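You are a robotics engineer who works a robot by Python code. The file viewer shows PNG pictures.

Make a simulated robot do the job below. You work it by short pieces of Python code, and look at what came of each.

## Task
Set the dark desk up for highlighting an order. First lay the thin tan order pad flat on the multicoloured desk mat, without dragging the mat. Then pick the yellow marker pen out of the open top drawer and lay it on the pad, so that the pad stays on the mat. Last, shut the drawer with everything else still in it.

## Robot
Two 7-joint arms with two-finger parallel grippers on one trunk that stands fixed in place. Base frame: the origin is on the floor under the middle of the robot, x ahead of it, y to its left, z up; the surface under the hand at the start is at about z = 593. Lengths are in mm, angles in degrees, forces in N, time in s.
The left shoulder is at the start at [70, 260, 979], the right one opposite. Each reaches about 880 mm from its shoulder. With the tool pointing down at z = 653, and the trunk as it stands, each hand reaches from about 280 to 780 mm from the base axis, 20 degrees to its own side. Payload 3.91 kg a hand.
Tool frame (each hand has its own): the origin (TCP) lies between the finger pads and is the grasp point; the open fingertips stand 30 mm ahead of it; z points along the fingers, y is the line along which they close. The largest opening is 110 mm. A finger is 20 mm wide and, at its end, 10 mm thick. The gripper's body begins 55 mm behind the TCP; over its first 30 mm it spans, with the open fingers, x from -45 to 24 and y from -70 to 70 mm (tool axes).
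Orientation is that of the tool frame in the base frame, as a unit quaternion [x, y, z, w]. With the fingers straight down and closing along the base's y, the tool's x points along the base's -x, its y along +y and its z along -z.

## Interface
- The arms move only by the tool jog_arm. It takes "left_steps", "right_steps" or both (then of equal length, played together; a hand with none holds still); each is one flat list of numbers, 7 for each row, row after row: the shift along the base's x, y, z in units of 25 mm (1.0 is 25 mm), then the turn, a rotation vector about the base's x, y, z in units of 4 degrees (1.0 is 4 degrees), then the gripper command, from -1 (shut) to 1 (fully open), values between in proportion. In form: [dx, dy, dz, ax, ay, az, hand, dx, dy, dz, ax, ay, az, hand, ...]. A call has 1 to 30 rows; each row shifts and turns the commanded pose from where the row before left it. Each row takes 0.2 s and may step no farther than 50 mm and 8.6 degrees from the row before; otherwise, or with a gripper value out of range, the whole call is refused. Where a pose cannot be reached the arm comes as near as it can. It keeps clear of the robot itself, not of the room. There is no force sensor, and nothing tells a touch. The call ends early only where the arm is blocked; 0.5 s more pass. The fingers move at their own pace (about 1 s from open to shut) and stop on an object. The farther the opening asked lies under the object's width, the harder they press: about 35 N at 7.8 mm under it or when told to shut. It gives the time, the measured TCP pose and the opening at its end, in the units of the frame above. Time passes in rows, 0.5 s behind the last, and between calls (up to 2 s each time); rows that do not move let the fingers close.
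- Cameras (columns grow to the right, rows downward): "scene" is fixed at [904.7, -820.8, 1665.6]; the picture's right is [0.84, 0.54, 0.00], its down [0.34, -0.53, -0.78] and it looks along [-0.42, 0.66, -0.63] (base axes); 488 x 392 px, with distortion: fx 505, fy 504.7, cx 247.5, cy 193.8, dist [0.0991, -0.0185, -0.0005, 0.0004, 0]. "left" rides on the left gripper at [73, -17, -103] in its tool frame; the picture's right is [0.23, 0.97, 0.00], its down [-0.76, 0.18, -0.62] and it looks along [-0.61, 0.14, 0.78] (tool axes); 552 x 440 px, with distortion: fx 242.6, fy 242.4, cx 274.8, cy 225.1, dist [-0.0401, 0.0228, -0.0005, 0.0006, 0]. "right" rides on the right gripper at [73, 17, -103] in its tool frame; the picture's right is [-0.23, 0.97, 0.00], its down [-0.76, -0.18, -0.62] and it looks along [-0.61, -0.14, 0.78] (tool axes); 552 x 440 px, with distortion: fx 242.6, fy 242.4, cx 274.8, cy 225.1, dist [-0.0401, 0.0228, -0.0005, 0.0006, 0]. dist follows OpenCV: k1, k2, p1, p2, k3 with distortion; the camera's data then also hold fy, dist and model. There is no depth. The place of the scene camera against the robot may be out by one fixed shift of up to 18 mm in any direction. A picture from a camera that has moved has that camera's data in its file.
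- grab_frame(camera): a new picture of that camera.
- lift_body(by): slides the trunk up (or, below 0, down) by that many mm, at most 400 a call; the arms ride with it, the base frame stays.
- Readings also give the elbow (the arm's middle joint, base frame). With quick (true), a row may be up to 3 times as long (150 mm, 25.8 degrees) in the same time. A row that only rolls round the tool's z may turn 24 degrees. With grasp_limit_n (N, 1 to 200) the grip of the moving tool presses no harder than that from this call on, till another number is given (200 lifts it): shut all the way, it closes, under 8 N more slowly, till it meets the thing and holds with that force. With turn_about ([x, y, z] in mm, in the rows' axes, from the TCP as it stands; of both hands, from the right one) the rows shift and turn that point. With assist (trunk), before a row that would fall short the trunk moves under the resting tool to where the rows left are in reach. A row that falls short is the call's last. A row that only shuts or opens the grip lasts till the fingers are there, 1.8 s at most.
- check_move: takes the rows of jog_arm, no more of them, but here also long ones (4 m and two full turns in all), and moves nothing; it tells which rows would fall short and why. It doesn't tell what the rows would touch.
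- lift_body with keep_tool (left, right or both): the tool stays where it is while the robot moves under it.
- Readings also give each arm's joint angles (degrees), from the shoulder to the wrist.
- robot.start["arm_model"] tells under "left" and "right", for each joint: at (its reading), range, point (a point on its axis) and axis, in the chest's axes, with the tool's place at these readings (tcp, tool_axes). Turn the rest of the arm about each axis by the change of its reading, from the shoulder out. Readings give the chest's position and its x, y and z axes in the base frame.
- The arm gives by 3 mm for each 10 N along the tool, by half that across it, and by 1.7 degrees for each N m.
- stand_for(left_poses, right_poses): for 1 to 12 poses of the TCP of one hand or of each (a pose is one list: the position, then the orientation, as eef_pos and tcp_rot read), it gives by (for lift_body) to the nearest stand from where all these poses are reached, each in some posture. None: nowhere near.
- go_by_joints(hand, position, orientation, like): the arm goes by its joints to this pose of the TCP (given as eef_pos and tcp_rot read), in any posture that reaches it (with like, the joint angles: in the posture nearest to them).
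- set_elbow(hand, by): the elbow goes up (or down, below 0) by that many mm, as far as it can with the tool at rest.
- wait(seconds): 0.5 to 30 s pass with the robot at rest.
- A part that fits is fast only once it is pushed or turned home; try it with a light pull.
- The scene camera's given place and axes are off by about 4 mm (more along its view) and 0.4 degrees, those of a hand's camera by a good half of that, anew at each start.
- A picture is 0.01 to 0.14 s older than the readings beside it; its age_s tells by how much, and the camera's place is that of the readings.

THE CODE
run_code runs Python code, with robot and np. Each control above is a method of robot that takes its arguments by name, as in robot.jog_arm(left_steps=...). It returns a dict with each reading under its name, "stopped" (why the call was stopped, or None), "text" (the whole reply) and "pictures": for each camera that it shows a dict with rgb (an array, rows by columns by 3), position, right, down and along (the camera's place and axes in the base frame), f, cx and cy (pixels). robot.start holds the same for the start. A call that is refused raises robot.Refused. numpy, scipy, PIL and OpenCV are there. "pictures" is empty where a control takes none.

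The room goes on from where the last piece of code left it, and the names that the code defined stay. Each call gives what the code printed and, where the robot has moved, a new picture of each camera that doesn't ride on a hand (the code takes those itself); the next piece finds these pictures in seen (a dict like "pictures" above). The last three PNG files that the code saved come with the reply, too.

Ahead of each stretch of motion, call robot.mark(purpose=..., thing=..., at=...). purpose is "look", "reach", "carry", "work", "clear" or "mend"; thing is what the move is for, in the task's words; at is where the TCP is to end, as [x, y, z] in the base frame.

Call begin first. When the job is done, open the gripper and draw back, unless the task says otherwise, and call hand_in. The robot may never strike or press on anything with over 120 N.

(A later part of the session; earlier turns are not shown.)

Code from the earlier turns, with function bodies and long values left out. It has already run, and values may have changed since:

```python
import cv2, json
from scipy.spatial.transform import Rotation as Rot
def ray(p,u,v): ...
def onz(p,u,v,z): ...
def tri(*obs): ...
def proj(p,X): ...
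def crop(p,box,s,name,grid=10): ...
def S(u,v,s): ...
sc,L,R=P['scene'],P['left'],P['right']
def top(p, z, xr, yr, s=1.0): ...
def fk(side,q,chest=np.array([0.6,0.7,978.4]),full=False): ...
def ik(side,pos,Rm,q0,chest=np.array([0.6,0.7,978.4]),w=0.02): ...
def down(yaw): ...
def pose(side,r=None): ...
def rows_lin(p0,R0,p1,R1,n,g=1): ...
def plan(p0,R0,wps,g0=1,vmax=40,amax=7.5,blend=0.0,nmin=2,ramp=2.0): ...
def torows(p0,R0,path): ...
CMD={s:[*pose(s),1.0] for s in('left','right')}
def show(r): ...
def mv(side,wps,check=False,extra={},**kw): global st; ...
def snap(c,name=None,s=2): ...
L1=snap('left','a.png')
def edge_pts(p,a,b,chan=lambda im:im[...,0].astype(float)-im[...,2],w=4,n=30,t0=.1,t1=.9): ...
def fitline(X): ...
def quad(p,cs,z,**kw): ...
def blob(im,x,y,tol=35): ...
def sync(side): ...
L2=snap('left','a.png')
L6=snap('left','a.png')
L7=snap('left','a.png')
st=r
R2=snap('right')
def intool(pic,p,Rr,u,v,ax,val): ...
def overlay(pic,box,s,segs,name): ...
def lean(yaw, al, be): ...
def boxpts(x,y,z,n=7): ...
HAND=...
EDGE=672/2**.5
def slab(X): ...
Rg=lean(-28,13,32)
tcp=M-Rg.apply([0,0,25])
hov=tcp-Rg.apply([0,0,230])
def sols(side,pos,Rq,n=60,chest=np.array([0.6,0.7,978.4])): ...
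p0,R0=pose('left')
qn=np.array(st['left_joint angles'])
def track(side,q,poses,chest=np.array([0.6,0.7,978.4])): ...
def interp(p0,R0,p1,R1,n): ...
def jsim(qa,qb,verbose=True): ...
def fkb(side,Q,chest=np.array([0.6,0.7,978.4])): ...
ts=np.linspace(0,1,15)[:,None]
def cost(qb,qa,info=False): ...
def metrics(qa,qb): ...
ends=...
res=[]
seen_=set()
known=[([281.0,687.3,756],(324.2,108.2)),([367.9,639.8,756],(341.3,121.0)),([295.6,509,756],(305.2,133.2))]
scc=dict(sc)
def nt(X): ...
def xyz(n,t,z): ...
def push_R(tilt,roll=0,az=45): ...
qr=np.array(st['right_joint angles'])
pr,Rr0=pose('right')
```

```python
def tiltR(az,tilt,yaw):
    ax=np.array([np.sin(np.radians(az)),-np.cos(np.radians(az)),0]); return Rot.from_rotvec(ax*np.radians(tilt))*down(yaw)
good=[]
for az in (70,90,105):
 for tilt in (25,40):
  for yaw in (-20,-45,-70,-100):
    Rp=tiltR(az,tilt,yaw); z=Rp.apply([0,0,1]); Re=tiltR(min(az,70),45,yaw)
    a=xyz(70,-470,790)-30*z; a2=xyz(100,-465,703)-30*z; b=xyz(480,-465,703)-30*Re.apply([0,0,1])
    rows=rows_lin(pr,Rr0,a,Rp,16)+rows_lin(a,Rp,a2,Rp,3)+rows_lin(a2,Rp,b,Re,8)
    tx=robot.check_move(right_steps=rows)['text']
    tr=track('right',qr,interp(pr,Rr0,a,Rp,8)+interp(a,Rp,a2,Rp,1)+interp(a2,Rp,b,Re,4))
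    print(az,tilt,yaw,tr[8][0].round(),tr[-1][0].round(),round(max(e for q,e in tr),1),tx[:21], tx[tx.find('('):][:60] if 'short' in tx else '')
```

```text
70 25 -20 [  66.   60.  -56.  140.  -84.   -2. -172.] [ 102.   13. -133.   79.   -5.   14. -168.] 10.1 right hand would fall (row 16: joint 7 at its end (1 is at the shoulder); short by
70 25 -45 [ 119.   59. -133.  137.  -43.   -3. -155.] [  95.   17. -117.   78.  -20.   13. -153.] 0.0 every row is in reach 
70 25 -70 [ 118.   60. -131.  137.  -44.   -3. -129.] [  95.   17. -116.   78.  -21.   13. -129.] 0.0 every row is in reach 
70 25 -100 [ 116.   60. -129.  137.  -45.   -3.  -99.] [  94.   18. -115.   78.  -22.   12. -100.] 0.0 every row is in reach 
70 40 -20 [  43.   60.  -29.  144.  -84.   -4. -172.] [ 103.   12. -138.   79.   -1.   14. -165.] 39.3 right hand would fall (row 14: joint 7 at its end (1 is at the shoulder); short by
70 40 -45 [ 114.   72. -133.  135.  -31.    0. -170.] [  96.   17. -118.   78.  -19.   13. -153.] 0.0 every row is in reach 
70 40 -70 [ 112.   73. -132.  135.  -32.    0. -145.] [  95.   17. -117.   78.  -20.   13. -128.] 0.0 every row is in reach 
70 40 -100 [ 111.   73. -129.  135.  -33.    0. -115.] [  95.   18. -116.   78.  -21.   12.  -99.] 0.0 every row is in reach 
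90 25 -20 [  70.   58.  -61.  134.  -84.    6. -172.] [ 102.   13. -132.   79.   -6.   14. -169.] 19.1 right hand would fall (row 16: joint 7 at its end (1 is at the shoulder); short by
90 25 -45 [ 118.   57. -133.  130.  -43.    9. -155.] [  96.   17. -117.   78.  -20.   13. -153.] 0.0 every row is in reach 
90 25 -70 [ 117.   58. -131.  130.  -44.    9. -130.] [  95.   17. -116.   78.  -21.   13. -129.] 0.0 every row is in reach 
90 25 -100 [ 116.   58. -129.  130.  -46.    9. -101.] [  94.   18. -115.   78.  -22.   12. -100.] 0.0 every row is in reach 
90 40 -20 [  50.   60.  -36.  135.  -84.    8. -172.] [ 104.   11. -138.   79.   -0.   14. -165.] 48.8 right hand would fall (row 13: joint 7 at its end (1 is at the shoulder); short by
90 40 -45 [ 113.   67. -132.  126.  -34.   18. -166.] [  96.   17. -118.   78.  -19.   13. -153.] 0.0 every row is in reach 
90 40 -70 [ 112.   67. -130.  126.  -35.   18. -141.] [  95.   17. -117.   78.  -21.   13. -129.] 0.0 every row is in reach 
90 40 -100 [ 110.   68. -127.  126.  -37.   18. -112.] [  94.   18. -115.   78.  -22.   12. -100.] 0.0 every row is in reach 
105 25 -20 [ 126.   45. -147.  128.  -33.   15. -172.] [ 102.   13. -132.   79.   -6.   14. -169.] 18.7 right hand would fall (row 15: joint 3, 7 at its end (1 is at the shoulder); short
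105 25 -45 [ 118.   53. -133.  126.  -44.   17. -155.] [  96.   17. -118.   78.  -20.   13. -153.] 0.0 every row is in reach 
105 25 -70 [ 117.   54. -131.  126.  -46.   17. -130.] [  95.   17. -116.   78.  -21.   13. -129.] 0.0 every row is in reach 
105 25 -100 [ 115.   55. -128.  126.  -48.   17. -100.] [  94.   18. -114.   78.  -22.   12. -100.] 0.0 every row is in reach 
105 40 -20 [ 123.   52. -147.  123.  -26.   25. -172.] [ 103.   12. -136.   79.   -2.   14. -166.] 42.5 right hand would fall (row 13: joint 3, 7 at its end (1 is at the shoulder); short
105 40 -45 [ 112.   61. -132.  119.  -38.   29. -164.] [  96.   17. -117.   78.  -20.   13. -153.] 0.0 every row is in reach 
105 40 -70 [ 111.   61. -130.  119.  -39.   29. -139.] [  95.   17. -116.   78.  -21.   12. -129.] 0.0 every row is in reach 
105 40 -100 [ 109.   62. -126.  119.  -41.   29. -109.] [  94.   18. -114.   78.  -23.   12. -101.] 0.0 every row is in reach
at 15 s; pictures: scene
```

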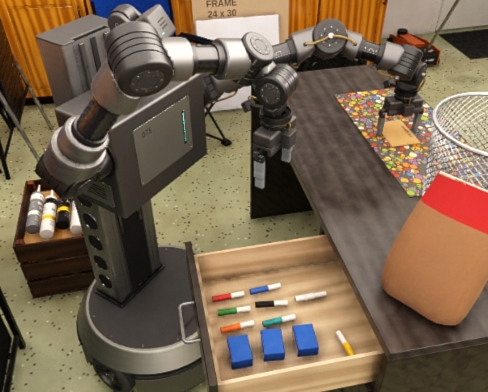

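```python
def mv2(wl,wr,kl={},kr={},**extra):
    global st
    pl=plan(*CMD['left'][:2],wl,CMD['left'][2],**kl); pr_=plan(*CMD['right'][:2],wr,CMD['right'][2],**kr)
    n=max(len(pl),len(pr_))
    pl=plan(*CMD['left'][:2],wl,CMD['left'][2],**{**kl,'nmin':n}); pr_=plan(*CMD['right'][:2],wr,CMD['right'][2],**{**kr,'nmin':n})
    a=torows(*CMD['left'][:2],pl); b=torows(*CMD['right'][:2],pr_)
    c=robot.check_move(left_steps=a,right_steps=b)['text']
    if 'short' in c or 'every row' not in c: print(n,c); return
    r=robot.jog_arm(left_steps=a,right_steps=b,**extra); st=r
    CMD['left']=list(pl[-1]);CMD['right']=list(pr_[-1]); show(r); return r
sync('left');sync('right')
pL,RL=pose('left')
Rp=tiltR(70,40,-60); park=xyz(55,-470,795)-Rp.apply([0,0,30])
for s_ in ([260,450,970],[240,430,980],[250,400,970],[230,450,1000]):
    qa,e=track('left',qn,interp(pL,RL,s_,RL,8))[-1]
    best=sorted([(metrics(qa,qb)['tot']+10*max(0,metrics(qa,qb)['sink']-30)+10*max(0,850-metrics(qa,qb)['zdesk']),i) for i,(e_,qb) in enumerate(ends)])[0]
    print(s_,qa.round(),round(e,1),ends[best[1]][0],ends[best[1]][1].round(),metrics(qa,ends[best[1]][1]))
robot.mark(purpose='reach',thing='yellow marker pen',at=[710,-79,623])
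mv2([(pL+[0,0,55],RL,1),([250,440,975],RL,-0.36)],[(park,Rp,-1)],kl=dict(vmax=40,blend=1.0),kr=dict(vmax=40))
L9=snap('left','a.png');R3=snap('right','b.png')
```

```text
[260, 450, 970] [ 16. 126.  17. 137. -84.  48.  94.] 0.0 [520, 0, 860] [ 128.   -2. -114.  113.  -62.   -7.  172.] {'tot': 1127, 'dev': 110, 'sink': 14, 'zdesk': 846, 'elb': 937, 'xmin': 260, 'ang': 106}
[240, 430, 980] [ 19. 127.  21. 141. -83.  53.  99.] 0.0 [520, 0, 860] [ 128.   -2. -114.  113.  -62.   -7.  172.] {'tot': 1145, 'dev': 101, 'sink': 9, 'zdesk': 867, 'elb': 943, 'xmin': 240, 'ang': 108}
[250, 400, 970] [ 13. 128.  26. 144. -75.  52. 110.] 0.1 [520, 0, 860] [ 117.    2. -100.  112.  -78.  -12.  169.] {'tot': 1117, 'dev': 112, 'sink': 11, 'zdesk': 852, 'elb': 926, 'xmin': 250, 'ang': 109}
[230, 450, 1000] [ 24. 131.  12. 136. -84.  54.  89.] 0.0 [520, 0, 860] [ 128.   -2. -114.  113.  -62.   -7.  172.] {'tot': 1188, 'dev': 123, 'sink': 7, 'zdesk': 860, 'elb': 953, 'xmin': 230, 'ang': 102}
None {'clock': 18.9, 'left_eef_pos': [250.8, 437.0, 975.6], 'left_tcp_rot': [0.389, 0.921, 0.001, -0.001], 'left_gripper_width': 35.7, 'left_joint angles': [19.7, 135.3, 6.8, 138.4, -70.1, 48.8, 96.3], 'left_elbow': [8.3, 521.2, 1247.3], 'right_eef_pos': [364.9, -312.3, 816.5], 'right_tcp_rot': [0.471, 0.813, 0.337, -0.06], 'right_gripper_width': 0.0, 'right_joint angles': [130.3, 84.8, -122.3, 140.2, -52.2, 16.5, -146.7], 'right_elbow': [127.4, -635.5, 1004.0], 'chest position': [0.7, 0.5, 978.9]}
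at 19 s; pictures: scene, a.png, b.png
```

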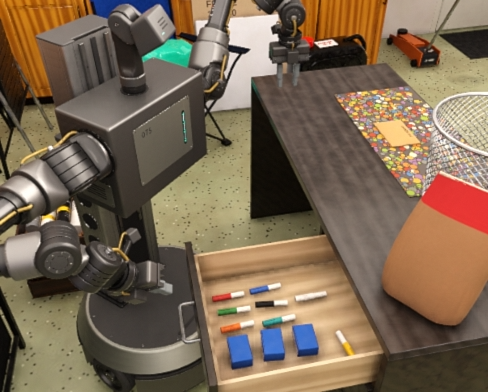

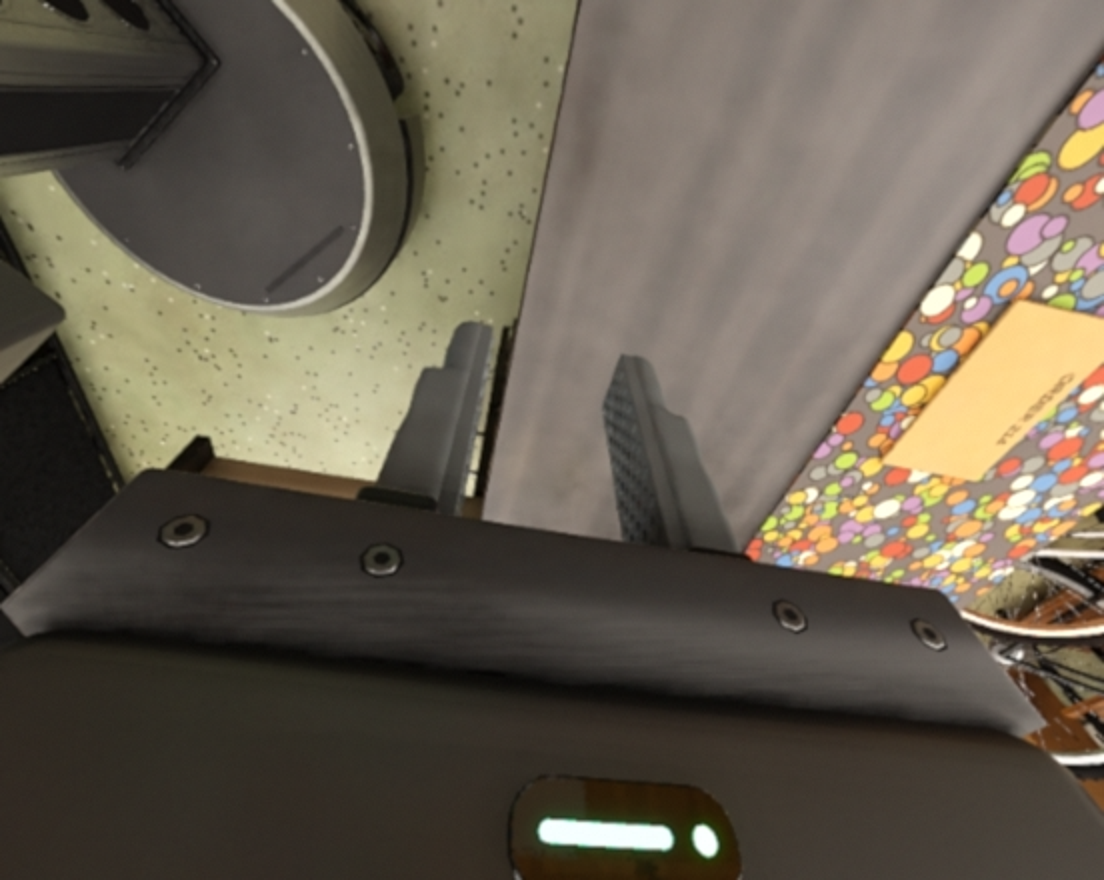

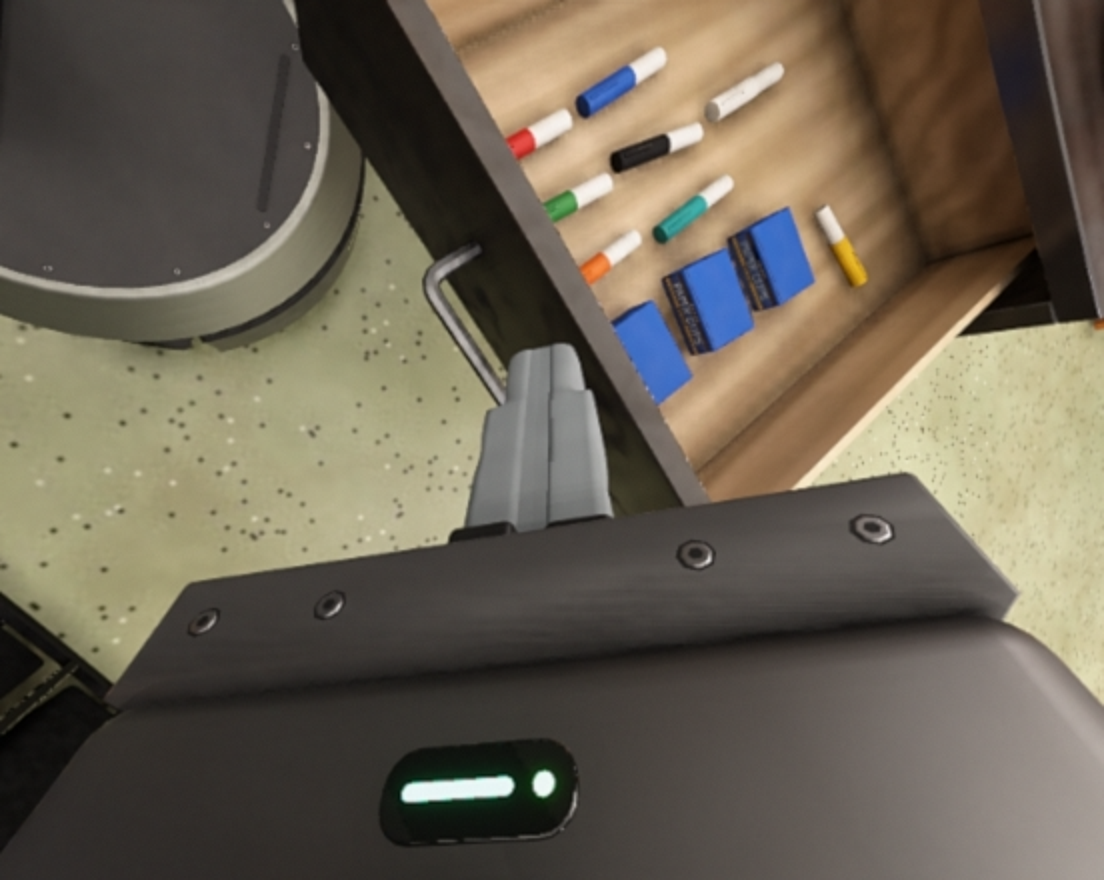

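```python
e=np.array([nt(onz(L9,*q,750)) for q in edge_pts(L9,S(579,5,2),S(521,315,2),chan=lambda im:im[...,1].astype(float))]); print('edge',e[[0,15,-1]])
print('white end',tri((R2,273.5,198.5),(R3,*S(823,209,2))),'yellow end',tri((R2,261,225),(R3,*S(859,284,2))))
print('joint',tri((R2,268.3,211),(R3,*S(838,242,2))))
print('handle L',nt(tri((R2,99.5,54.5),(R3,*S(432,278,2)))[0]))
print('edge from R3 top',[nt(onz(R3,*S(*uv,2),750)) for uv in[(1010,0),(1103,318)]],'bottom',[nt(onz(R3,*S(*uv,2),725)) for uv in[(977,0),(1057,322)]])
crop(R3,(380,70,470,170),9,'a.png');crop(R3,(440,0,552,200),5,'b.png')
qa=np.array(st['left_joint angles'])
for e_ in ([520,0,860],[540,-20,850],[560,-40,840]):
    for q in sols('left',np.array(e_,float),Rg,25): 
        if q[1]<85: print(e_,q.round(),metrics(qa,q))
```

```text
edge [[477.6 222.6 750. ]
 [477.7 162.9 750. ]
 [477.9  89.6 750. ]]
white end (array([691.1, -57.1, 604.2]), [2.5, 2.5]) yellow end (array([ 764.2, -107.8,  599.9]), [0.5, 0.5])
joint (array([724.1, -77.9, 600.9]), [0.6, 0.6])
handle L [  76.7 -414.3  668.4]
edge from R3 top [array([ 458.3, -462.5,  750. ]), array([ 486.3, -701.2,  750. ])] bottom [array([ 485. , -451.7,  725. ]), array([ 486.7, -699.5,  725. ])]
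[520, 0, 860] [113.   2. -95. 111. -84. -13. 168.] {'tot': 1158, 'dev': 143, 'sink': 38, 'zdesk': 822, 'elb': 935, 'xmin': 251, 'ang': 99}
[520, 0, 860] [113.   2. -95. 111. -84. -13. 168.] {'tot': 1158, 'dev': 143, 'sink': 38, 'zdesk': 822, 'elb': 935, 'xmin': 251, 'ang': 99}
[520, 0, 860] [113.   2. -95. 111. -84. -13. 168.] {'tot': 1158, 'dev': 143, 'sink': 38, 'zdesk': 822, 'elb': 935, 'xmin': 251, 'ang': 99}
[520, 0, 860] [113.   2. -95. 111. -84. -13. 168.] {'tot': 1158, 'dev': 143, 'sink': 38, 'zdesk': 822, 'elb': 935, 'xmin': 251, 'ang': 99}
[520, 0, 860] [113.   2. -95. 111. -84. -13. 168.] {'tot': 1158, 'dev': 143, 'sink': 38, 'zdesk': 822, 'elb': 935, 'xmin': 251, 'ang': 99}
[520, 0, 860] [113.   2. -95. 111. -84. -13. 168.] {'tot': 1158, 'dev': 143, 'sink': 38, 'zdesk': 822, 'elb': 935, 'xmin': 251, 'ang': 99}
[540, -20, 850] [110.  -0. -95. 104. -84. -15. 163.] {'tot': 1167, 'dev': 153, 'sink': 38, 'zdesk': 812, 'elb': 927, 'xmin': 251, 'ang': 102}
[540, -20, 850] [110.  -0. -95. 104. -84. -15. 163.] {'tot': 1167, 'dev': 153, 'sink': 38, 'zdesk': 812, 'elb': 927, 'xmin': 251, 'ang': 102}
[540, -20, 850] [ 133.   -8. -125.  108.  -49.   -4.  172.] {'tot': 1150, 'dev': 107, 'sink': 14, 'zdesk': 856, 'elb': 948, 'xmin': 251, 'ang': 125}
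[540, -20, 850] [ 133.   -8. -125.  108.  -49.   -4.  172.] {'tot': 1150, 'dev': 107, 'sink': 14, 'zdesk': 856, 'elb': 948, 'xmin': 251, 'ang': 125}
[560, -40, 840] [107.  -3. -94.  96. -84. -18. 157.] {'tot': 1179, 'dev': 166, 'sink': 40, 'zdesk': 800, 'elb': 917, 'xmin': 251, 'ang': 105}
[560, -40, 840] [107.  -3. -94.  96. -84. -18. 157.] {'tot': 1179, 'dev': 166, 'sink': 40, 'zdesk': 800, 'elb': 917, 'xmin': 251, 'ang': 105}
[560, -40, 840] [109.  -3. -96.  96. -82. -16. 158.] {'tot': 1174, 'dev': 162, 'sink': 37, 'zdesk': 803, 'elb': 920, 'xmin': 251, 'ang': 106}
[560, -40, 840] [ 118.   -5. -109.   98.  -68.  -10.  162.] {'tot': 1150, 'dev': 141, 'sink': 20, 'zdesk': 820, 'elb': 931, 'xmin': 251, 'ang': 114}
[560, -40, 840] [ 133.  -14. -131.  102.  -41.   -1.  172.] {'tot': 1162, 'dev': 105, 'sink': 20, 'zdesk': 854, 'elb': 943, 'xmin': 251, 'ang': 135}
[560, -40, 840] [ 133.  -14. -131.  102.  -41.   -1.  172.] {'tot': 1162, 'dev': 105, 'sink': 20, 'zdesk': 854, 'elb': 943, 'xmin': 251, 'ang': 135}
at 19 s; pictures: a.png, b.png
```

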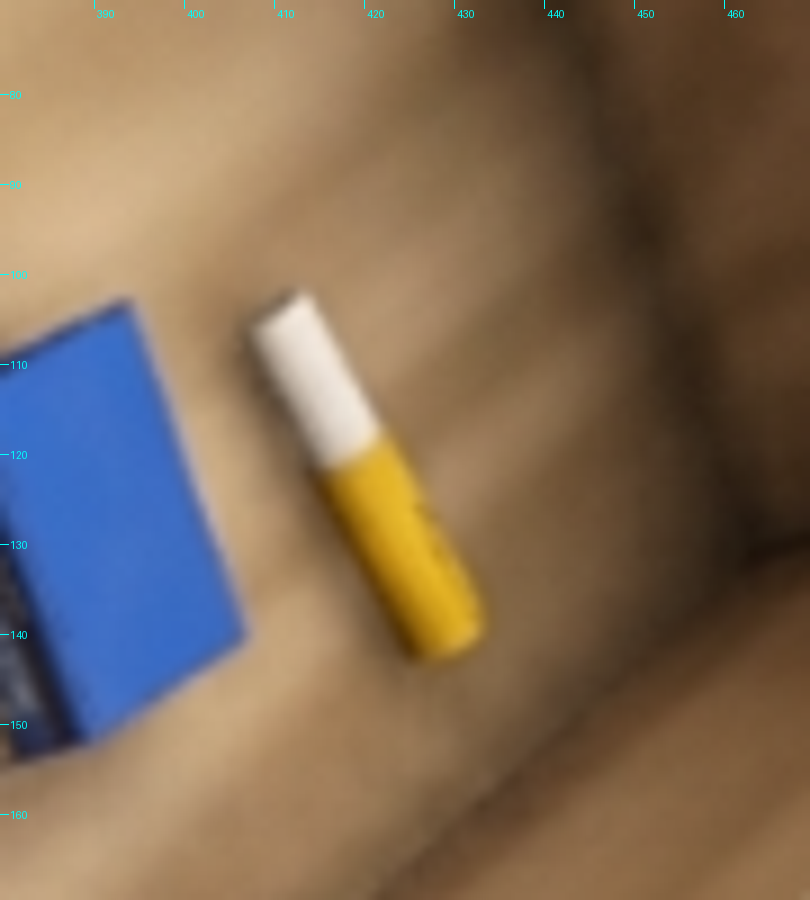

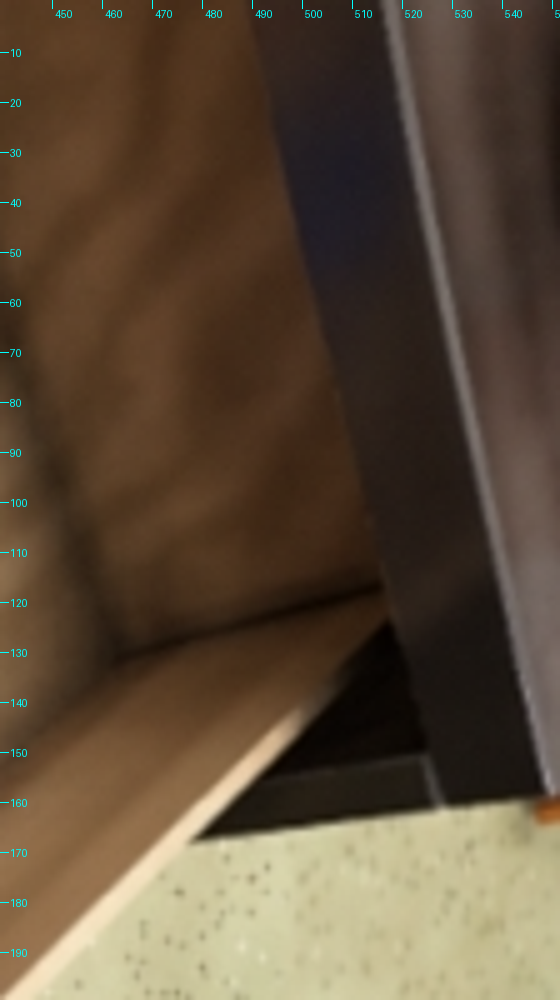

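```python
h1=np.array([540,-25,850.])
ql,e=ik('left',h1,Rg.as_matrix(),np.array([123,-4,-113,105,-65,-9,166.]),w=0.05); print(ql.round(),e,metrics(qa,ql))
try:
    r=robot.go_by_joints(hand='left',position=h1.tolist(),orientation=Rg.as_quat().tolist(),like=ql.round(1).tolist()); st=r; show(r)
    L10=snap('left','a.png'); st10=st; R4=snap('right','b.png'); sc3=snap('scene')
except robot.Refused as ex: print('refused',ex)
```

```text
[ 123.   -4. -112.  105.  -65.   -8.  167.] 0.0015037639386481262 {'tot': 1142, 'dev': 126, 'sink': 14, 'zdesk': 837, 'elb': 940, 'xmin': 251, 'ang': 114}
refused it found no way there; nothing moved
at 19 s; pictures: scene
```

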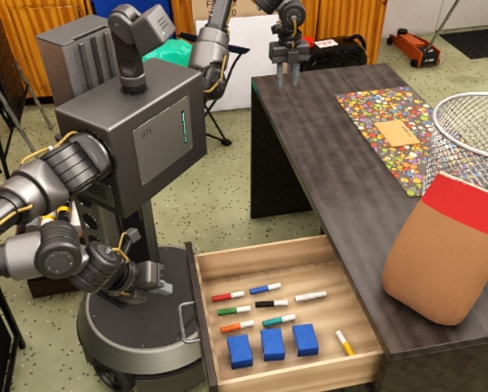

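```python
p_,R_,pts=fkb('left',qa+(ql-qa)*ts)
for i in range(len(p_)): print((qa+(ql-qa)*ts[i]).round(),p_[i].round(),R_[i][:,2].round(2),'elb',pts[i,3].round(),'j5',pts[i,4].round(),'wr',pts[i,5].round())
for X in (h1,tcp): print(robot.stand_for(left_poses=[[*map(float,X),*Rg.as_quat().tolist()]])['text'])
pl,Rl=pose('left')
print(robot.check_move(left_steps=rows_lin(pl,Rl,h1,Rg,20))['text'])
```

```text
[ 20. 135.   7. 138. -70.  49.  96.] [251. 438. 974.] [-0.  0. -1.] elb [   8.  524. 1245.] j5 [ 205.  402. 1216.] wr [ 251.  438. 1164.]
[ 27. 125.  -2. 136. -70.  45. 101.] [269. 450. 950.] [ 0.1  -0.16 -0.98] elb [-1.000e+00  5.700e+02  1.187e+03] j5 [ 202.  454. 1192.] wr [ 249.  481. 1136.]
[ 34. 115. -10. 134. -69.  41. 106.] [294. 450. 922.] [ 0.18 -0.31 -0.93] elb [   6.  605. 1126.] j5 [ 211.  495. 1158.] wr [ 259.  510. 1099.]
[ 42. 105. -19. 131. -69.  37. 112.] [325. 438. 894.] [ 0.23 -0.44 -0.87] elb [  31.  628. 1066.] j5 [ 232.  519. 1119.] wr [ 281.  522. 1059.]
[ 49.  96. -27. 129. -69.  33. 117.] [361. 412. 871.] [ 0.25 -0.55 -0.8 ] elb [  72.  639. 1014.] j5 [ 265.  526. 1082.] wr [ 314.  516. 1023.]
[ 57.  86. -36. 127. -68.  29. 122.] [398. 373. 853.] [ 0.23 -0.63 -0.74] elb [124. 637. 974.] j5 [ 307.  514. 1052.] wr [353. 492. 994.]
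[ 64.  76. -44. 124. -68.  24. 127.] [432. 322. 842.] [ 0.2  -0.68 -0.71] elb [183. 622. 948.] j5 [ 353.  484. 1033.] wr [394. 451. 977.]
[ 71.  66. -52. 122. -67.  20. 132.] [460. 265. 838.] [ 0.15 -0.7  -0.7 ] elb [245. 595. 940.] j5 [ 396.  438. 1026.] wr [431. 397. 970.]
[ 79.  56. -61. 120. -67.  16. 137.] [480. 204. 837.] [ 0.11 -0.69 -0.72] elb [304. 558. 947.] j5 [ 431.  379. 1030.] wr [459. 334. 974.]
[ 86.  46. -69. 117. -67.  12. 142.] [492. 144. 838.] [ 0.09 -0.64 -0.76] elb [355. 512. 970.] j5 [ 454.  311. 1041.] wr [476. 266. 983.]
[ 94.  36. -78. 115. -66.   8. 147.] [499.  90. 838.] [ 0.09 -0.57 -0.82] elb [ 394.  458. 1005.] j5 [ 463.  240. 1056.] wr [481. 198. 994.]
[101.  26. -86. 112. -66.   4. 152.] [503.  46. 837.] [ 0.14 -0.46 -0.88] elb [ 418.  398. 1048.] j5 [ 459.  169. 1070.] wr [ 476.  133. 1003.]
[108.  16. -95. 110. -66.   0. 157.] [510.  12. 836.] [ 0.24 -0.34 -0.91] elb [ 425.  335. 1093.] j5 [ 444.  102. 1079.] wr [ 463.   76. 1009.]
[ 116.    6. -103.  108.  -65.   -4.  162.] [521. -11. 839.] [ 0.39 -0.21 -0.9 ] elb [ 416.  270. 1137.] j5 [ 423.   43. 1081.] wr [ 448.   28. 1009.]
[ 123.   -4. -112.  105.  -65.   -8.  167.] [540. -25. 850.] [ 0.56 -0.08 -0.83] elb [ 391.  206. 1174.] j5 [ 400.   -7. 1076.] wr [ 434.  -10. 1007.]
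by: 0.0
by: -200.0
left hand would fall short: row 5, 12, 13, 14, 15, 16, 17, 18, 19, 20 (row 5: joint 2, 4 at its end (1 is at the shoulder); short by 10.0 mm and 1.0 degrees; another posture of the arm reaches the last pose; with assist the robot looks for a place from which the rows are in reach)
at 19 s; pictures: scene
```

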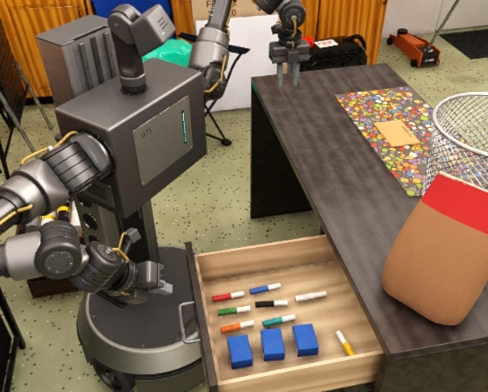

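```python
M=np.array([727.5,-82.5,601.])
for yaw in (-35,-28):
  for be in (30,35,40,45):
    o=[]
    for al in (10,15,20):
        Rq=lean(yaw,al,be); X=M-Rq.apply([0,0,25])
        o.append(robot.stand_for(left_poses=[[*map(float,X),*Rq.as_quat().tolist()]])['text'])
    print(yaw,be,o)
for back in (0,30,60,100,150,200):
    X=M-Rg.apply([0,0,25+back]); print(back,robot.stand_for(left_poses=[[*map(float,X),*Rg.as_quat().tolist()]])['text'])
```

```text
-35 30 ['by: -200.0', 'by: -200.0', 'by: -200.0']
-35 35 ['by: -200.0', 'by: -200.0', 'by: -200.0']
-35 40 ['by: -200.0', 'by: -200.0', 'by: -200.0']
-35 45 ['by: -200.0', 'by: -200.0', 'by: -200.0']
-28 30 ['by: -200.0', 'by: -200.0', 'by: -200.0']
-28 35 ['by: -200.0', 'by: -200.0', 'by: -200.0']
-28 40 ['by: -200.0', 'by: -200.0', 'by: -200.0']
-28 45 ['by: -200.0', 'by: -200.0', 'by: -200.0']
0 by: -200.0
30 by: -100.0
60 by: -100.0
100 by: -100.0
150 by: 0.0
200 by: 0.0
at 19 s; pictures: scene
```

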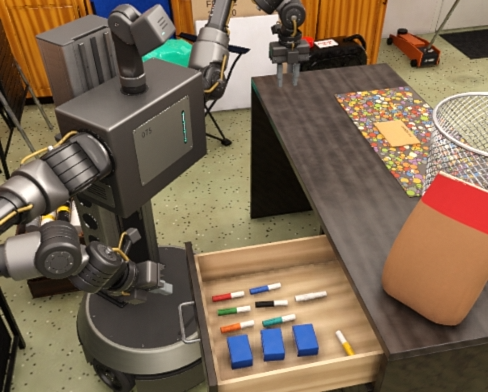

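```python
cands=[]
for e_,Rq in [([530,-10,870],lean(-40,13,28)),([520,20,880],lean(-45,10,25)),([500,60,900],lean(-45,8,20)),([470,120,910],lean(-50,8,20))]:
    q,e=ik('left',np.array(e_,float),Rq.as_matrix(),np.array([125,5,-113,108,-60,0,150.]),w=0.05)
    print(e_,q.round(),round(e,2),metrics(qa,q)); cands.append((e_,Rq,q))
for e_,Rq,q in cands:
    try:
        r=robot.go_by_joints(hand='left',position=e_,orientation=Rq.as_quat().tolist(),like=q.round(1).tolist()); st=r; show(r); print('went',e_)
        L10=snap('left','a.png'); st10=st; R4=snap('right','b.png'); break
    except robot.Refused as ex: print('refused',ex)
```

```text
[530, -10, 870] [ 126.    2. -111.  109.  -60.   -3.  154.] 0.01 {'tot': 1138, 'dev': 117, 'sink': 13, 'zdesk': 857, 'elb': 949, 'xmin': 251, 'ang': 109}
[520, 20, 880] [ 127.    9. -110.  112.  -58.    2.  147.] 0.01 {'tot': 1128, 'dev': 108, 'sink': 15, 'zdesk': 865, 'elb': 956, 'xmin': 251, 'ang': 105}
[500, 60, 900] [ 130.   14. -110.  115.  -60.   10.  147.] 0.01 {'tot': 1125, 'dev': 98, 'sink': 25, 'zdesk': 875, 'elb': 965, 'xmin': 251, 'ang': 104}
[470, 120, 910] [ 134.   25. -110.  125.  -59.   11.  142.] 0.02 {'tot': 1119, 'dev': 88, 'sink': 32, 'zdesk': 878, 'elb': 977, 'xmin': 251, 'ang': 96}
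refused it found no way there; nothing moved
refused it found no way there; nothing moved
refused it found no way there; nothing moved
refused it found no way there; nothing moved
at 19 s; pictures: scene
```

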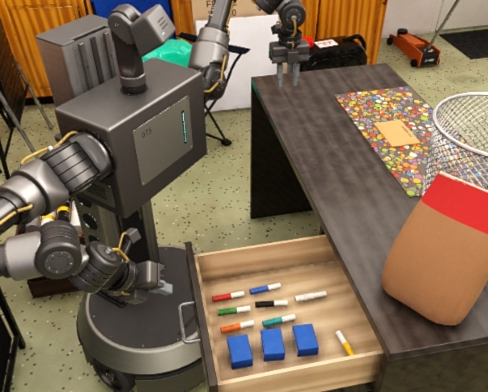

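```python
done=False
for e_,Rq,q in cands:
    try:
        r=robot.go_by_joints(hand='left',position=e_,orientation=Rq.as_quat().tolist()); st=r; show(r); print('went',e_); done=True
        L10=snap('left','a.png'); st10=st; R4=snap('right','b.png'); break
    except robot.Refused as ex: print('refused',ex)
```

```text
refused it found no way there; nothing moved
refused it found no way there; nothing moved
refused it found no way there; nothing moved
refused it found no way there; nothing moved
at 19 s; pictures: scene
```

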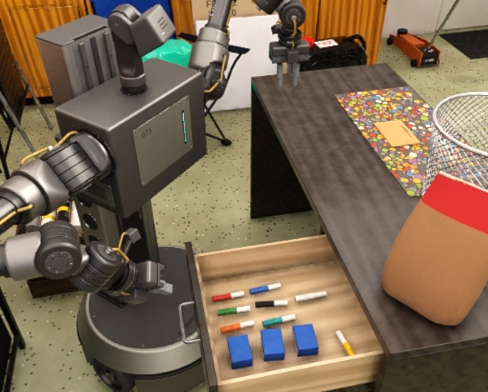

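```python
qb=cands[1][2]
for f in (0.75,0.6,0.48,0.3,0.15):
    q=qa+(qb-qa)*f; X,Rm=fk('left',q)
    try:
        r=robot.go_by_joints(hand='left',position=X.tolist(),orientation=Rot.from_matrix(Rm).as_quat().tolist(),like=q.round(1).tolist()); st=r; show(r); print('went',f,X,q.round())
        L10=snap('left','a.png'); st10=st; break
    except robot.Refused as ex: print(f,X.round(),q.round(),'refused',ex)
```

```text
None {'clock': 22.8, 'left_eef_pos': [483.7, 104.1, 874.7], 'left_tcp_rot': [0.342, 0.883, -0.281, 0.159], 'left_gripper_width': 35.7, 'left_joint angles': [98.4, 40.1, -78.6, 118.4, -63.1, 13.3, 134.4], 'left_elbow': [373.7, 478.9, 1030.4], 'right_eef_pos': [365.0, -312.2, 816.9], 'right_tcp_rot': [0.471, 0.813, 0.337, -0.06], 'right_gripper_width': 0.0, 'right_joint angles': [128.1, 84.9, -119.4, 140.2, -52.7, 16.8, -146.5], 'right_elbow': [126.6, -634.7, 1004.7], 'chest position': [-0.7, -0.5, 978.3]}
went 0.75 [483.54033102 104.18595153 874.1960177 ] [100.  40. -81. 118. -61.  14. 135.]
at 23 s; pictures: scene, a.png
```

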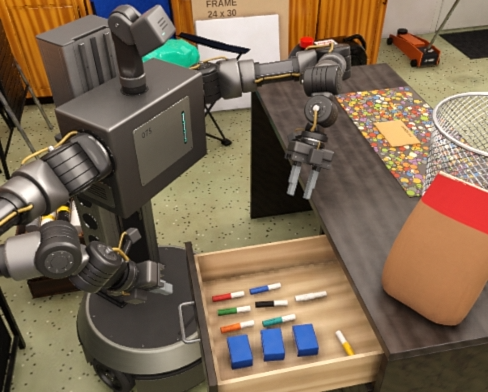

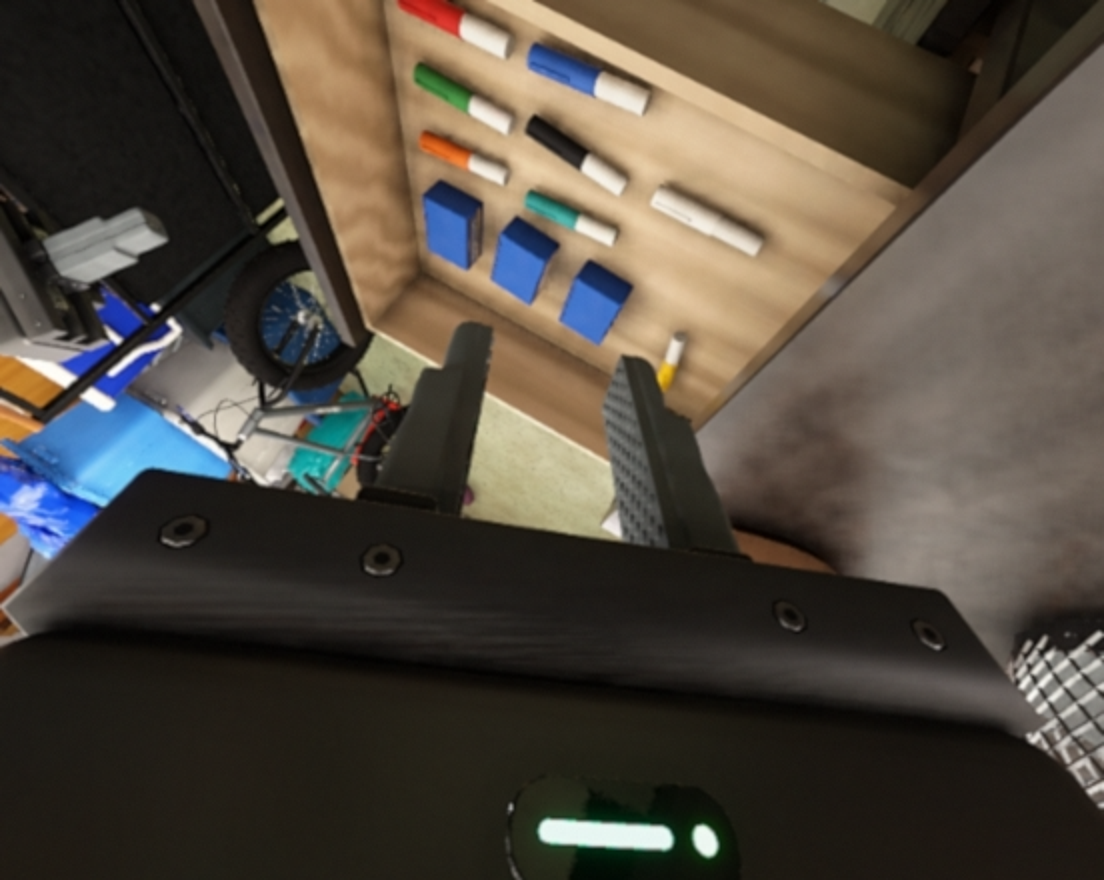

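```python
sync('left'); pl,Rl=pose('left')
print('white end',tri((L10,*S(680,336,2)),(R3,*S(823,209,2)),(R2,273.5,198.5)))
print('joint',tri((L10,*S(670,365,2)),(R3,*S(838,242,2)),(R2,268.3,211)))
print('edge',[nt(onz(L10,*S(*uv,2),750)) for uv in[(1100,42),(850,283),(697,432)]])
for yaw,al,be in [(-28,13,32),(-28,15,36),(-30,15,40),(-35,18,35),(-28,13,44)]:
    Rq=lean(yaw,al,be); X=M-Rq.apply([0,0,25]); H=X-Rq.apply([0,0,150])
    rows=rows_lin(pl,Rl,H,Rq,10)+rows_lin(H,Rq,X,Rq,15)
    print(yaw,al,be,robot.check_move(left_steps=rows)['text'])
    tr=track('left',np.array(st['left_joint angles']),interp(pl,Rl,H,Rq,6)+interp(H,Rq,X,Rq,6)); print(tr[-1][0].round(),tr[-1][1].round(1),fk('left',tr[-1][0],full=True)[2][3].round())
```

```text
white end (array([692.5, -55.5, 598.7]), [5.2, 5.5, 1.3])
joint (array([724.3, -77.7, 599.8]), [1.2, 1.2, 0.2])
edge [array([ 482. , -203.2,  750. ]), array([ 482.5, -280.5,  750. ]), array([ 482.6, -421. ,  750. ])]
-28 13 32 every row is in reach
[  81.  -21. -115.   30.  -48.  -11.  114.] 0.1 [408. 100. 912.]
-28 15 36 every row is in reach
[  81.  -17. -115.   39.  -45.  -19.  115.] 0.0 [418. 122. 912.]
-30 15 40 every row is in reach
[  81.  -12. -113.   48.  -40.  -25.  113.] 0.0 [428. 152. 909.]
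-35 18 35 every row is in reach
[  82.  -15. -114.   42.  -44.  -19.  108.] 0.0 [422. 133. 913.]
-28 13 44 every row is in reach
[  80.  -10. -113.   52.  -36.  -29.  115.] 0.0 [431. 169. 904.]
at 23 s; pictures: scene
```

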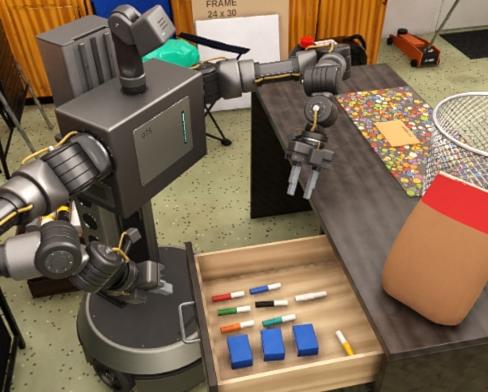

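```python
EDGE=482.
def wall(X):
    t=(X[:,1]-X[:,0])/2**.5; return np.hypot(np.maximum(np.abs(t+275)-7,0),np.maximum(X[:,2]-702,0))
def armclear(q):
    _,_,pts=fk('left',q,full=True); s=np.linspace(0,1,8)[:,None]
    A=np.vstack([pts[3]+(pts[4]-pts[3])*s,pts[4]+(pts[5]-pts[4])*s])
    return round((slab(A)-58).min()),round((wall(A)-58).min())
for yaw,al,be in [(-35,18,36),(-35,20,36),(-30,15,36),(-30,16,38),(-30,15,40),(-28,14,38),(-27,12,40),(-25,12,38)]:
    Rq=lean(yaw,al,be); X=M-Rq.apply([0,0,25]); H=X-Rq.apply([0,0,150])
    tr=track('left',np.array(st['left_joint angles']),interp(pl,Rl,H,Rq,6)+interp(H,Rq,X,Rq,6))
    out={k:[round(min(slab(X-Rq.apply([0,0,b])+Rq.apply(v)).min() for b in bs)) for bs in([0],range(0,150,10))] for k,v in HAND.items() if k!='cam'}
    print(yaw,al,be,out,'camz',round((X+Rq.apply(HAND['cam']))[:,2].min()),armclear(tr[-1][0]),tr[-1][0].round())
```

```text
-35 18 36 {'body': [12, 12], 'fl': [35, 35], 'wr': [30, 30]} camz 629 (44, 114) [  81.  -14. -114.   44.  -42.  -21.  108.]
-35 20 36 {'body': [15, 15], 'fl': [38, 38], 'wr': [35, 35]} camz 628 (49, 114) [  82.  -15. -115.   43.  -43.  -22.  108.]
-30 15 36 {'body': [11, 11], 'fl': [35, 35], 'wr': [31, 31]} camz 632 (46, 117) [  81.  -16. -114.   41.  -44.  -19.  113.]
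-30 16 38 {'body': [14, 14], 'fl': [38, 38], 'wr': [33, 33]} camz 626 (48, 112) [  81.  -15. -114.   44.  -42.  -22.  113.]
-30 15 40 {'body': [13, 13], 'fl': [37, 37], 'wr': [31, 31]} camz 622 (45, 106) [  81.  -12. -113.   48.  -40.  -25.  113.]
-28 14 38 {'body': [13, 13], 'fl': [37, 37], 'wr': [32, 32]} camz 628 (47, 113) [  81.  -15. -113.   43.  -43.  -22.  116.]
-27 12 40 {'body': [12, 12], 'fl': [36, 36], 'wr': [29, 29]} camz 624 (44, 108) [  81.  -12. -112.   47.  -41.  -24.  116.]
-25 12 38 {'body': [12, 12], 'fl': [37, 37], 'wr': [32, 32]} camz 629 (48, 115) [  81.  -15. -113.   42.  -44.  -21.  119.]
at 23 s; pictures: none, as the robot has not moved
```

```python
Rg=lean(-29,13,38); M=np.array([727.0,-81.5,601.]); X=M-Rg.apply([0,0,25]); H=X-Rg.apply([0,0,160]); H2=X-Rg.apply([0,0,70])
wps=[(H,Rg,-0.36),(H2,Rg,-0.36)]
path=plan(pl,Rl,wps,-0.36,vmax=30,amax=6,blend=1.0)
allh=np.vstack(list(HAND.values()))
print([round(slab(p_+R_.apply(allh)).min()) for p_,R_,g in path],[round(wall(p_+R_.apply(allh)).min()) for p_,R_,g in path])
robot.mark(purpose='reach',thing='yellow marker pen',at=X.round().tolist())
mv('left',wps,vmax=30,amax=6,blend=1.0)
L11=snap('left','a.png'); st11=st; R5=snap('right','b.png'); print(H2,Rg.as_quat())
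```

```text
[132, 124, 114, 104, 94, 84, 76, 70, 65, 56, 44, 31, 23, 20] [184, 174, 162, 151, 142, 125, 106, 90, 83, 82, 84, 85, 90, 93]
None {'clock': 26.0, 'left_eef_pos': [667.4, -68.6, 673.6], 'left_tcp_rot': [0.273, 0.9, 0.022, 0.34], 'left_gripper_width': 35.7, 'left_joint angles': [87.1, -6.0, -106.2, 67.1, -52.9, -30.8, 124.9], 'left_elbow': [443.1, 189.1, 953.4], 'right_eef_pos': [365.1, -312.4, 816.7], 'right_tcp_rot': [0.471, 0.813, 0.337, -0.06], 'right_gripper_width': 0.0, 'right_joint angles': [127.5, 84.9, -119.4, 140.2, -52.5, 16.4, -146.8], 'right_elbow': [128.5, -633.9, 1005.5], 'chest position': [-0.2, -0.9, 980.9]}
[667.6811565  -67.87318579 673.94233846] [0.27089858 0.9002894  0.02263464 0.33997151]
at 26 s; pictures: scene, a.png, b.png
```

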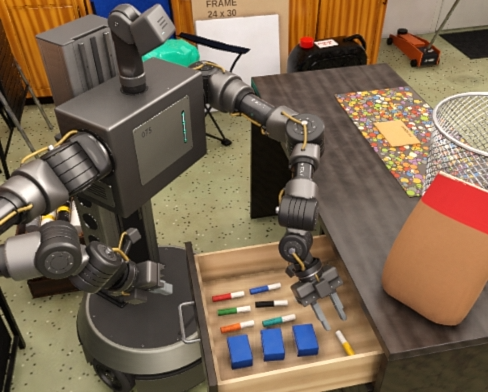

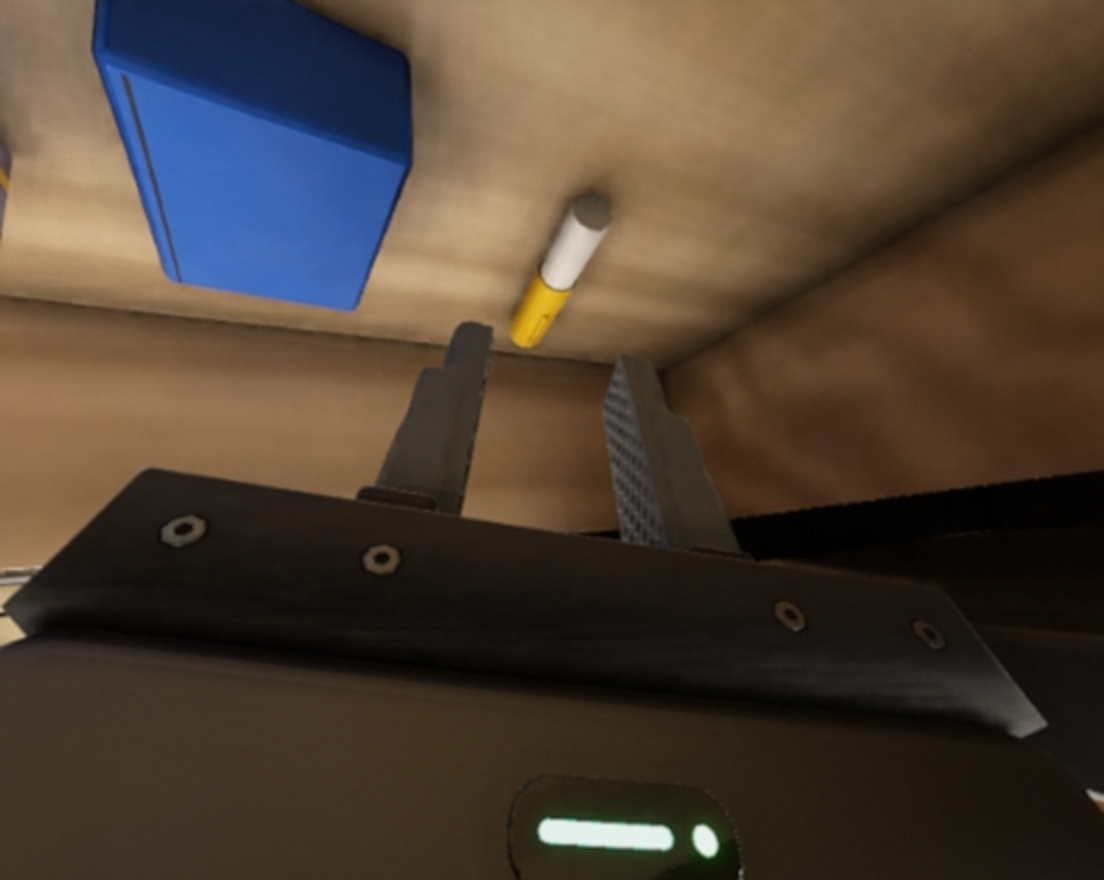

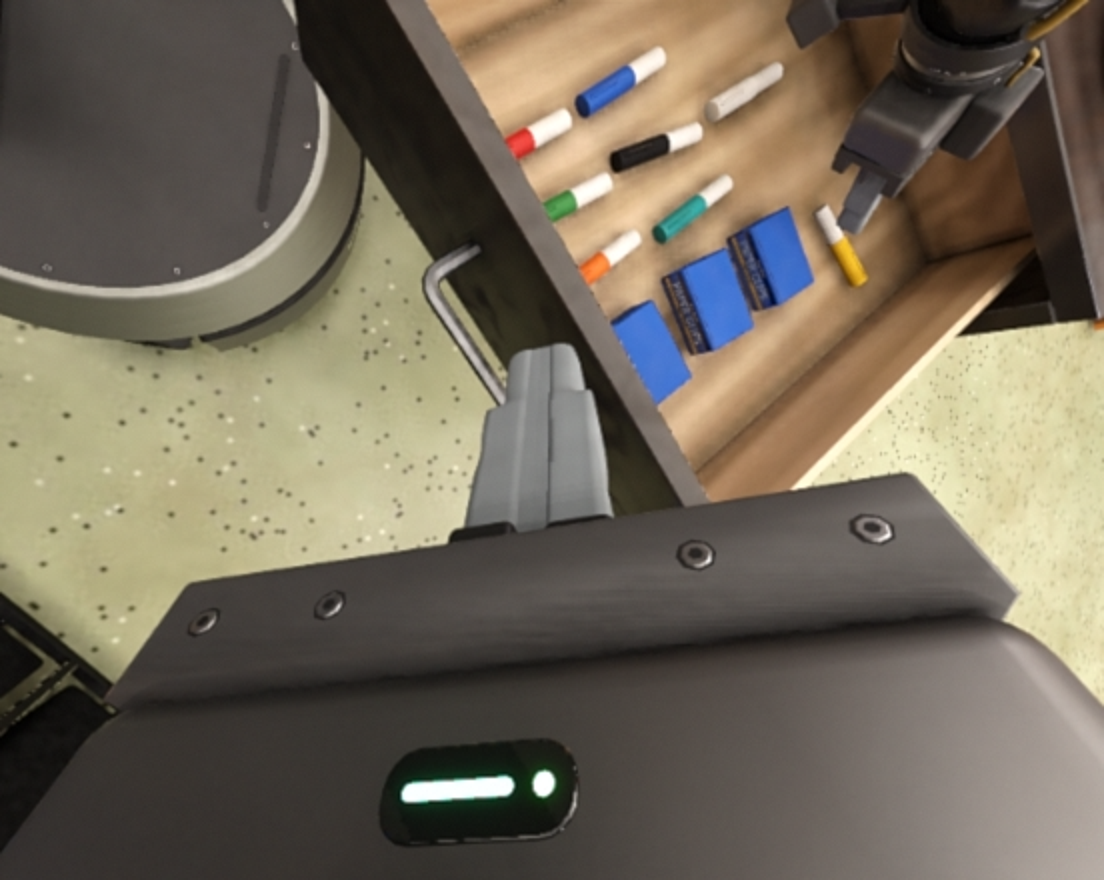

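```python
def fixL(p,Rr):  # left camera, shifted by what the fingertips showed
    q=dict(p); q['position']=p['position']+Rr.apply([-1.6,-0.9,1.0]); return q
p,Rr=pose('left',st11); L11c=fixL(L11,Rr); L10c=fixL(L10,pose('left',st10)[1])
crop(L11,(240,85,320,185),10,'a.png')
w=S(592,211,2)
print('white end',tri((L11c,*w),(R3,410.7,104.3)),tri((L11c,*w),(L10c,*S(681,335,2))),tri((L11c,*w),(R2,273.8,198.3)))
for z in (599,601,603):
    a=onz(L11c,*w,z); b=onz(L11c,*S(526,335,2),z); print(z,a.round(1),b.round(1),np.linalg.norm(a-b).round(1),np.degrees(np.arctan2(*(b-a)[1::-1])).round(1),((a+b)/2).round(1))
for nm,a,b in [('box top near-right',S(411,166,2),S(789,206,2)),('box top far-right',S(355,310,2),S(815,279,2))]:
    Xb,e=tri((L11c,*a),(R3,*b)); print(nm,Xb,e,nt(Xb))
Xb,e=tri((L11c,*S(664,371,2)),(R3,462,131));print('floor corner',Xb,e)
for c in ([24,-58,-55],[24,-58,-108],[-24,-58,-55],[12,-34,0],[73,-17,-103]): print(c,nt(X+Rg.apply(c)))
```

```text
white end (array([693.2, -56. , 597.8]), [4.7, 4.7]) (array([691.1, -56.4, 593.1]), [0.4, 0.4]) (array([697.9, -57.6, 588.1]), [0.1, 0.1])
599 [684.  -55.4 599. ] [ 757. -107.  599.] 89.4 -35.3 [720.5 -81.2 599. ]
601 [681.5 -54.9 601. ] [ 753.1 -105.6  601. ] 87.7 -35.3 [717.3 -80.3 601. ]
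603 [678.9 -54.5 603. ] [ 749.1 -104.2  603. ] 86.0 -35.3 [714.  -79.4 603. ]
box top near-right [629.1 -83.9 622. ] [3.4, 3.4] [ 385.5 -504.2  622. ]
box top far-right [ 672.3 -135.3  622.4] [3.3, 3.3] [ 379.7 -571.1  622.4]
floor corner [875.6 -50.7 589.9] [1.5, 1.5]
[24, -58, -55] [ 372.9 -524.7  635. ]
[24, -58, -108] [ 354.9 -496.   675.7]
[-24, -58, -55] [ 376.9 -562.9  663.8]
[12, -34, 0] [ 415.1 -557.7  605.3]
[73, -17, -103] [ 390.8 -448.7  651.7]
at 26 s; pictures: a.png
```

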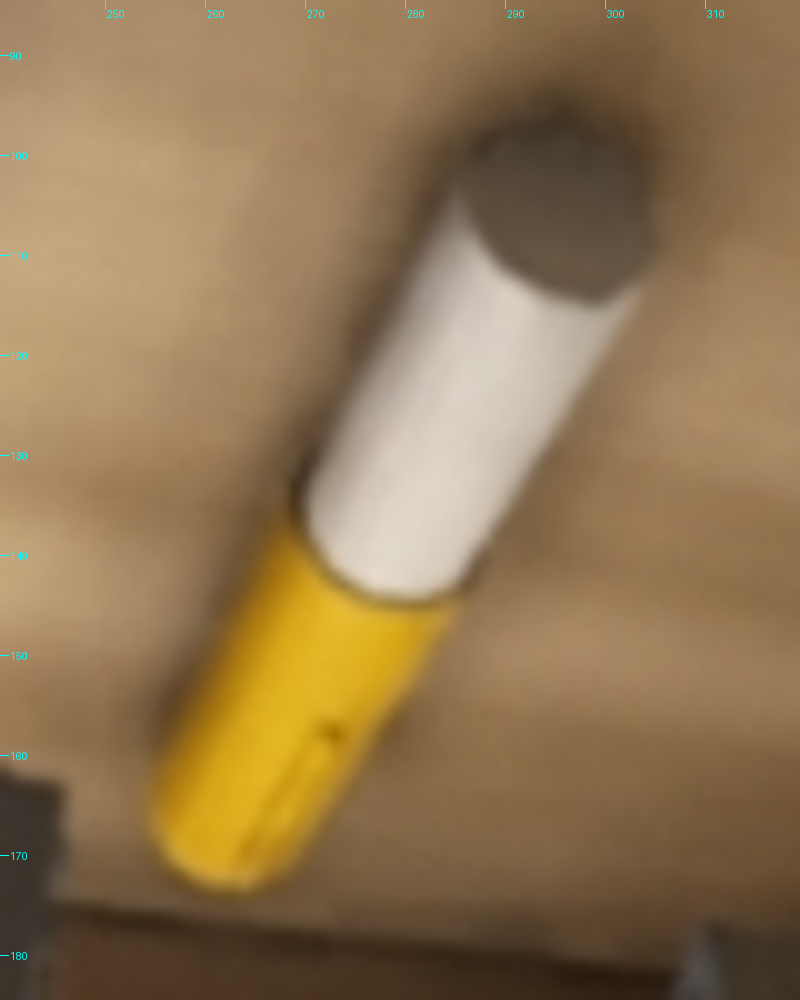

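```python
def cblob(p,u,v,tol=60):
    # centroid of a saturated colour patch
    hsv=cv2.cvtColor(p['rgb'],cv2.COLOR_RGB2HSV).astype(int); h,s,vv=hsv[int(round(v)),int(round(u))]
    dh=np.abs((hsv[...,0]-h+90)%180-90); m=((dh<9)&(hsv[...,1]>0.62*s if not 8<h<30 else hsv[...,1]>0.80*s)&(hsv[...,2]>25)).astype(np.uint8)
    n,lab=cv2.connectedComponents(m,connectivity=4); ys,xs=np.nonzero(lab==lab[int(round(v)),int(round(u))]); return xs.mean(),ys.mean(),len(xs)
sc3=seen['scene']
OBS=[]
V={'sc':(sc,'s'),'R2':(R2,'r'),'R3':(R3,'r'),'L':(L,'l'),'L1':(L1,'l'),'L2':(L2,'l'),'L6':(L6,'l'),'L7':(L7,'l'),'L9':(L9,'l'),'L10':(L10,'l'),'L11':(L11,'l')}
seeds={'blue':{'sc':S(778,869,3),'R2':S(500,186,2),'R3':S(607,92,2),'L10':S(565,70,2)},
'teal':{'sc':S(817,965,3),'R2':S(460,290,2),'R3':S(680,220,2),'L10':S(552,211,2)},
'green':{'sc':S(681,934,3),'R2':S(380,177,2),'L10':S(443,87,2)},
'orange':{'sc':S(692,984,3),'R2':S(360,229,2),'L10':S(445,150,2)},
'yellow':{'R2':S(531,437,2),'R3':S(850,262,2),'L11':S(537,312,2)}}
for k,d in seeds.items():
    for vn,uv in d.items():
        c=cblob(V[vn][0],*uv); print(k,vn,np.round(uv,1),np.round(c,1)); OBS.append((k,vn,c[0],c[1],0.6))
crop(L10,(270,115,360,205),10,'a.png');crop(R3,(355,95,420,165),12,'b.png');crop(L11,(30,0,230,170),5,'c.png')
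```

```text
blue sc [259.  289.3] [258.9 289.4  79. ]
blue R2 [249.8  92.8] [249.7  92.6 209. ]
blue R3 [303.2  45.8] [302.8  45.2 318. ]
blue L10 [282.2  34.8] [281.1  33.9 427. ]
teal sc [272.  321.3] [272.3 321.5  91. ]
teal R2 [229.8 144.8] [228.9 144.2 145. ]
teal R3 [339.8 109.8] [340.1 108.8 222. ]
teal L10 [275.8 105.2] [275.3 104.4 207. ]
green sc [226.7 311. ] [227.1 310.9  68. ]
green R2 [189.8  88.2] [189.4  88.7 188. ]
green L10 [221.2  43.2] [221.   43.6 243. ]
orange sc [230.3 327.7] [230.1 328.  129. ]
orange R2 [179.8 114.2] [179.1 113.2 218. ]
orange L10 [222.2  74.8] [221.8  73.7 244. ]
yellow R2 [265.2 218.2] [264.4 218.9  89. ]
yellow R3 [424.8 130.8] [424.3 131.6 232. ]
yellow L11 [268.2 155.8] [267.4 156.3 592. ]
at 26 s; pictures: a.png, b.png, c.png
```

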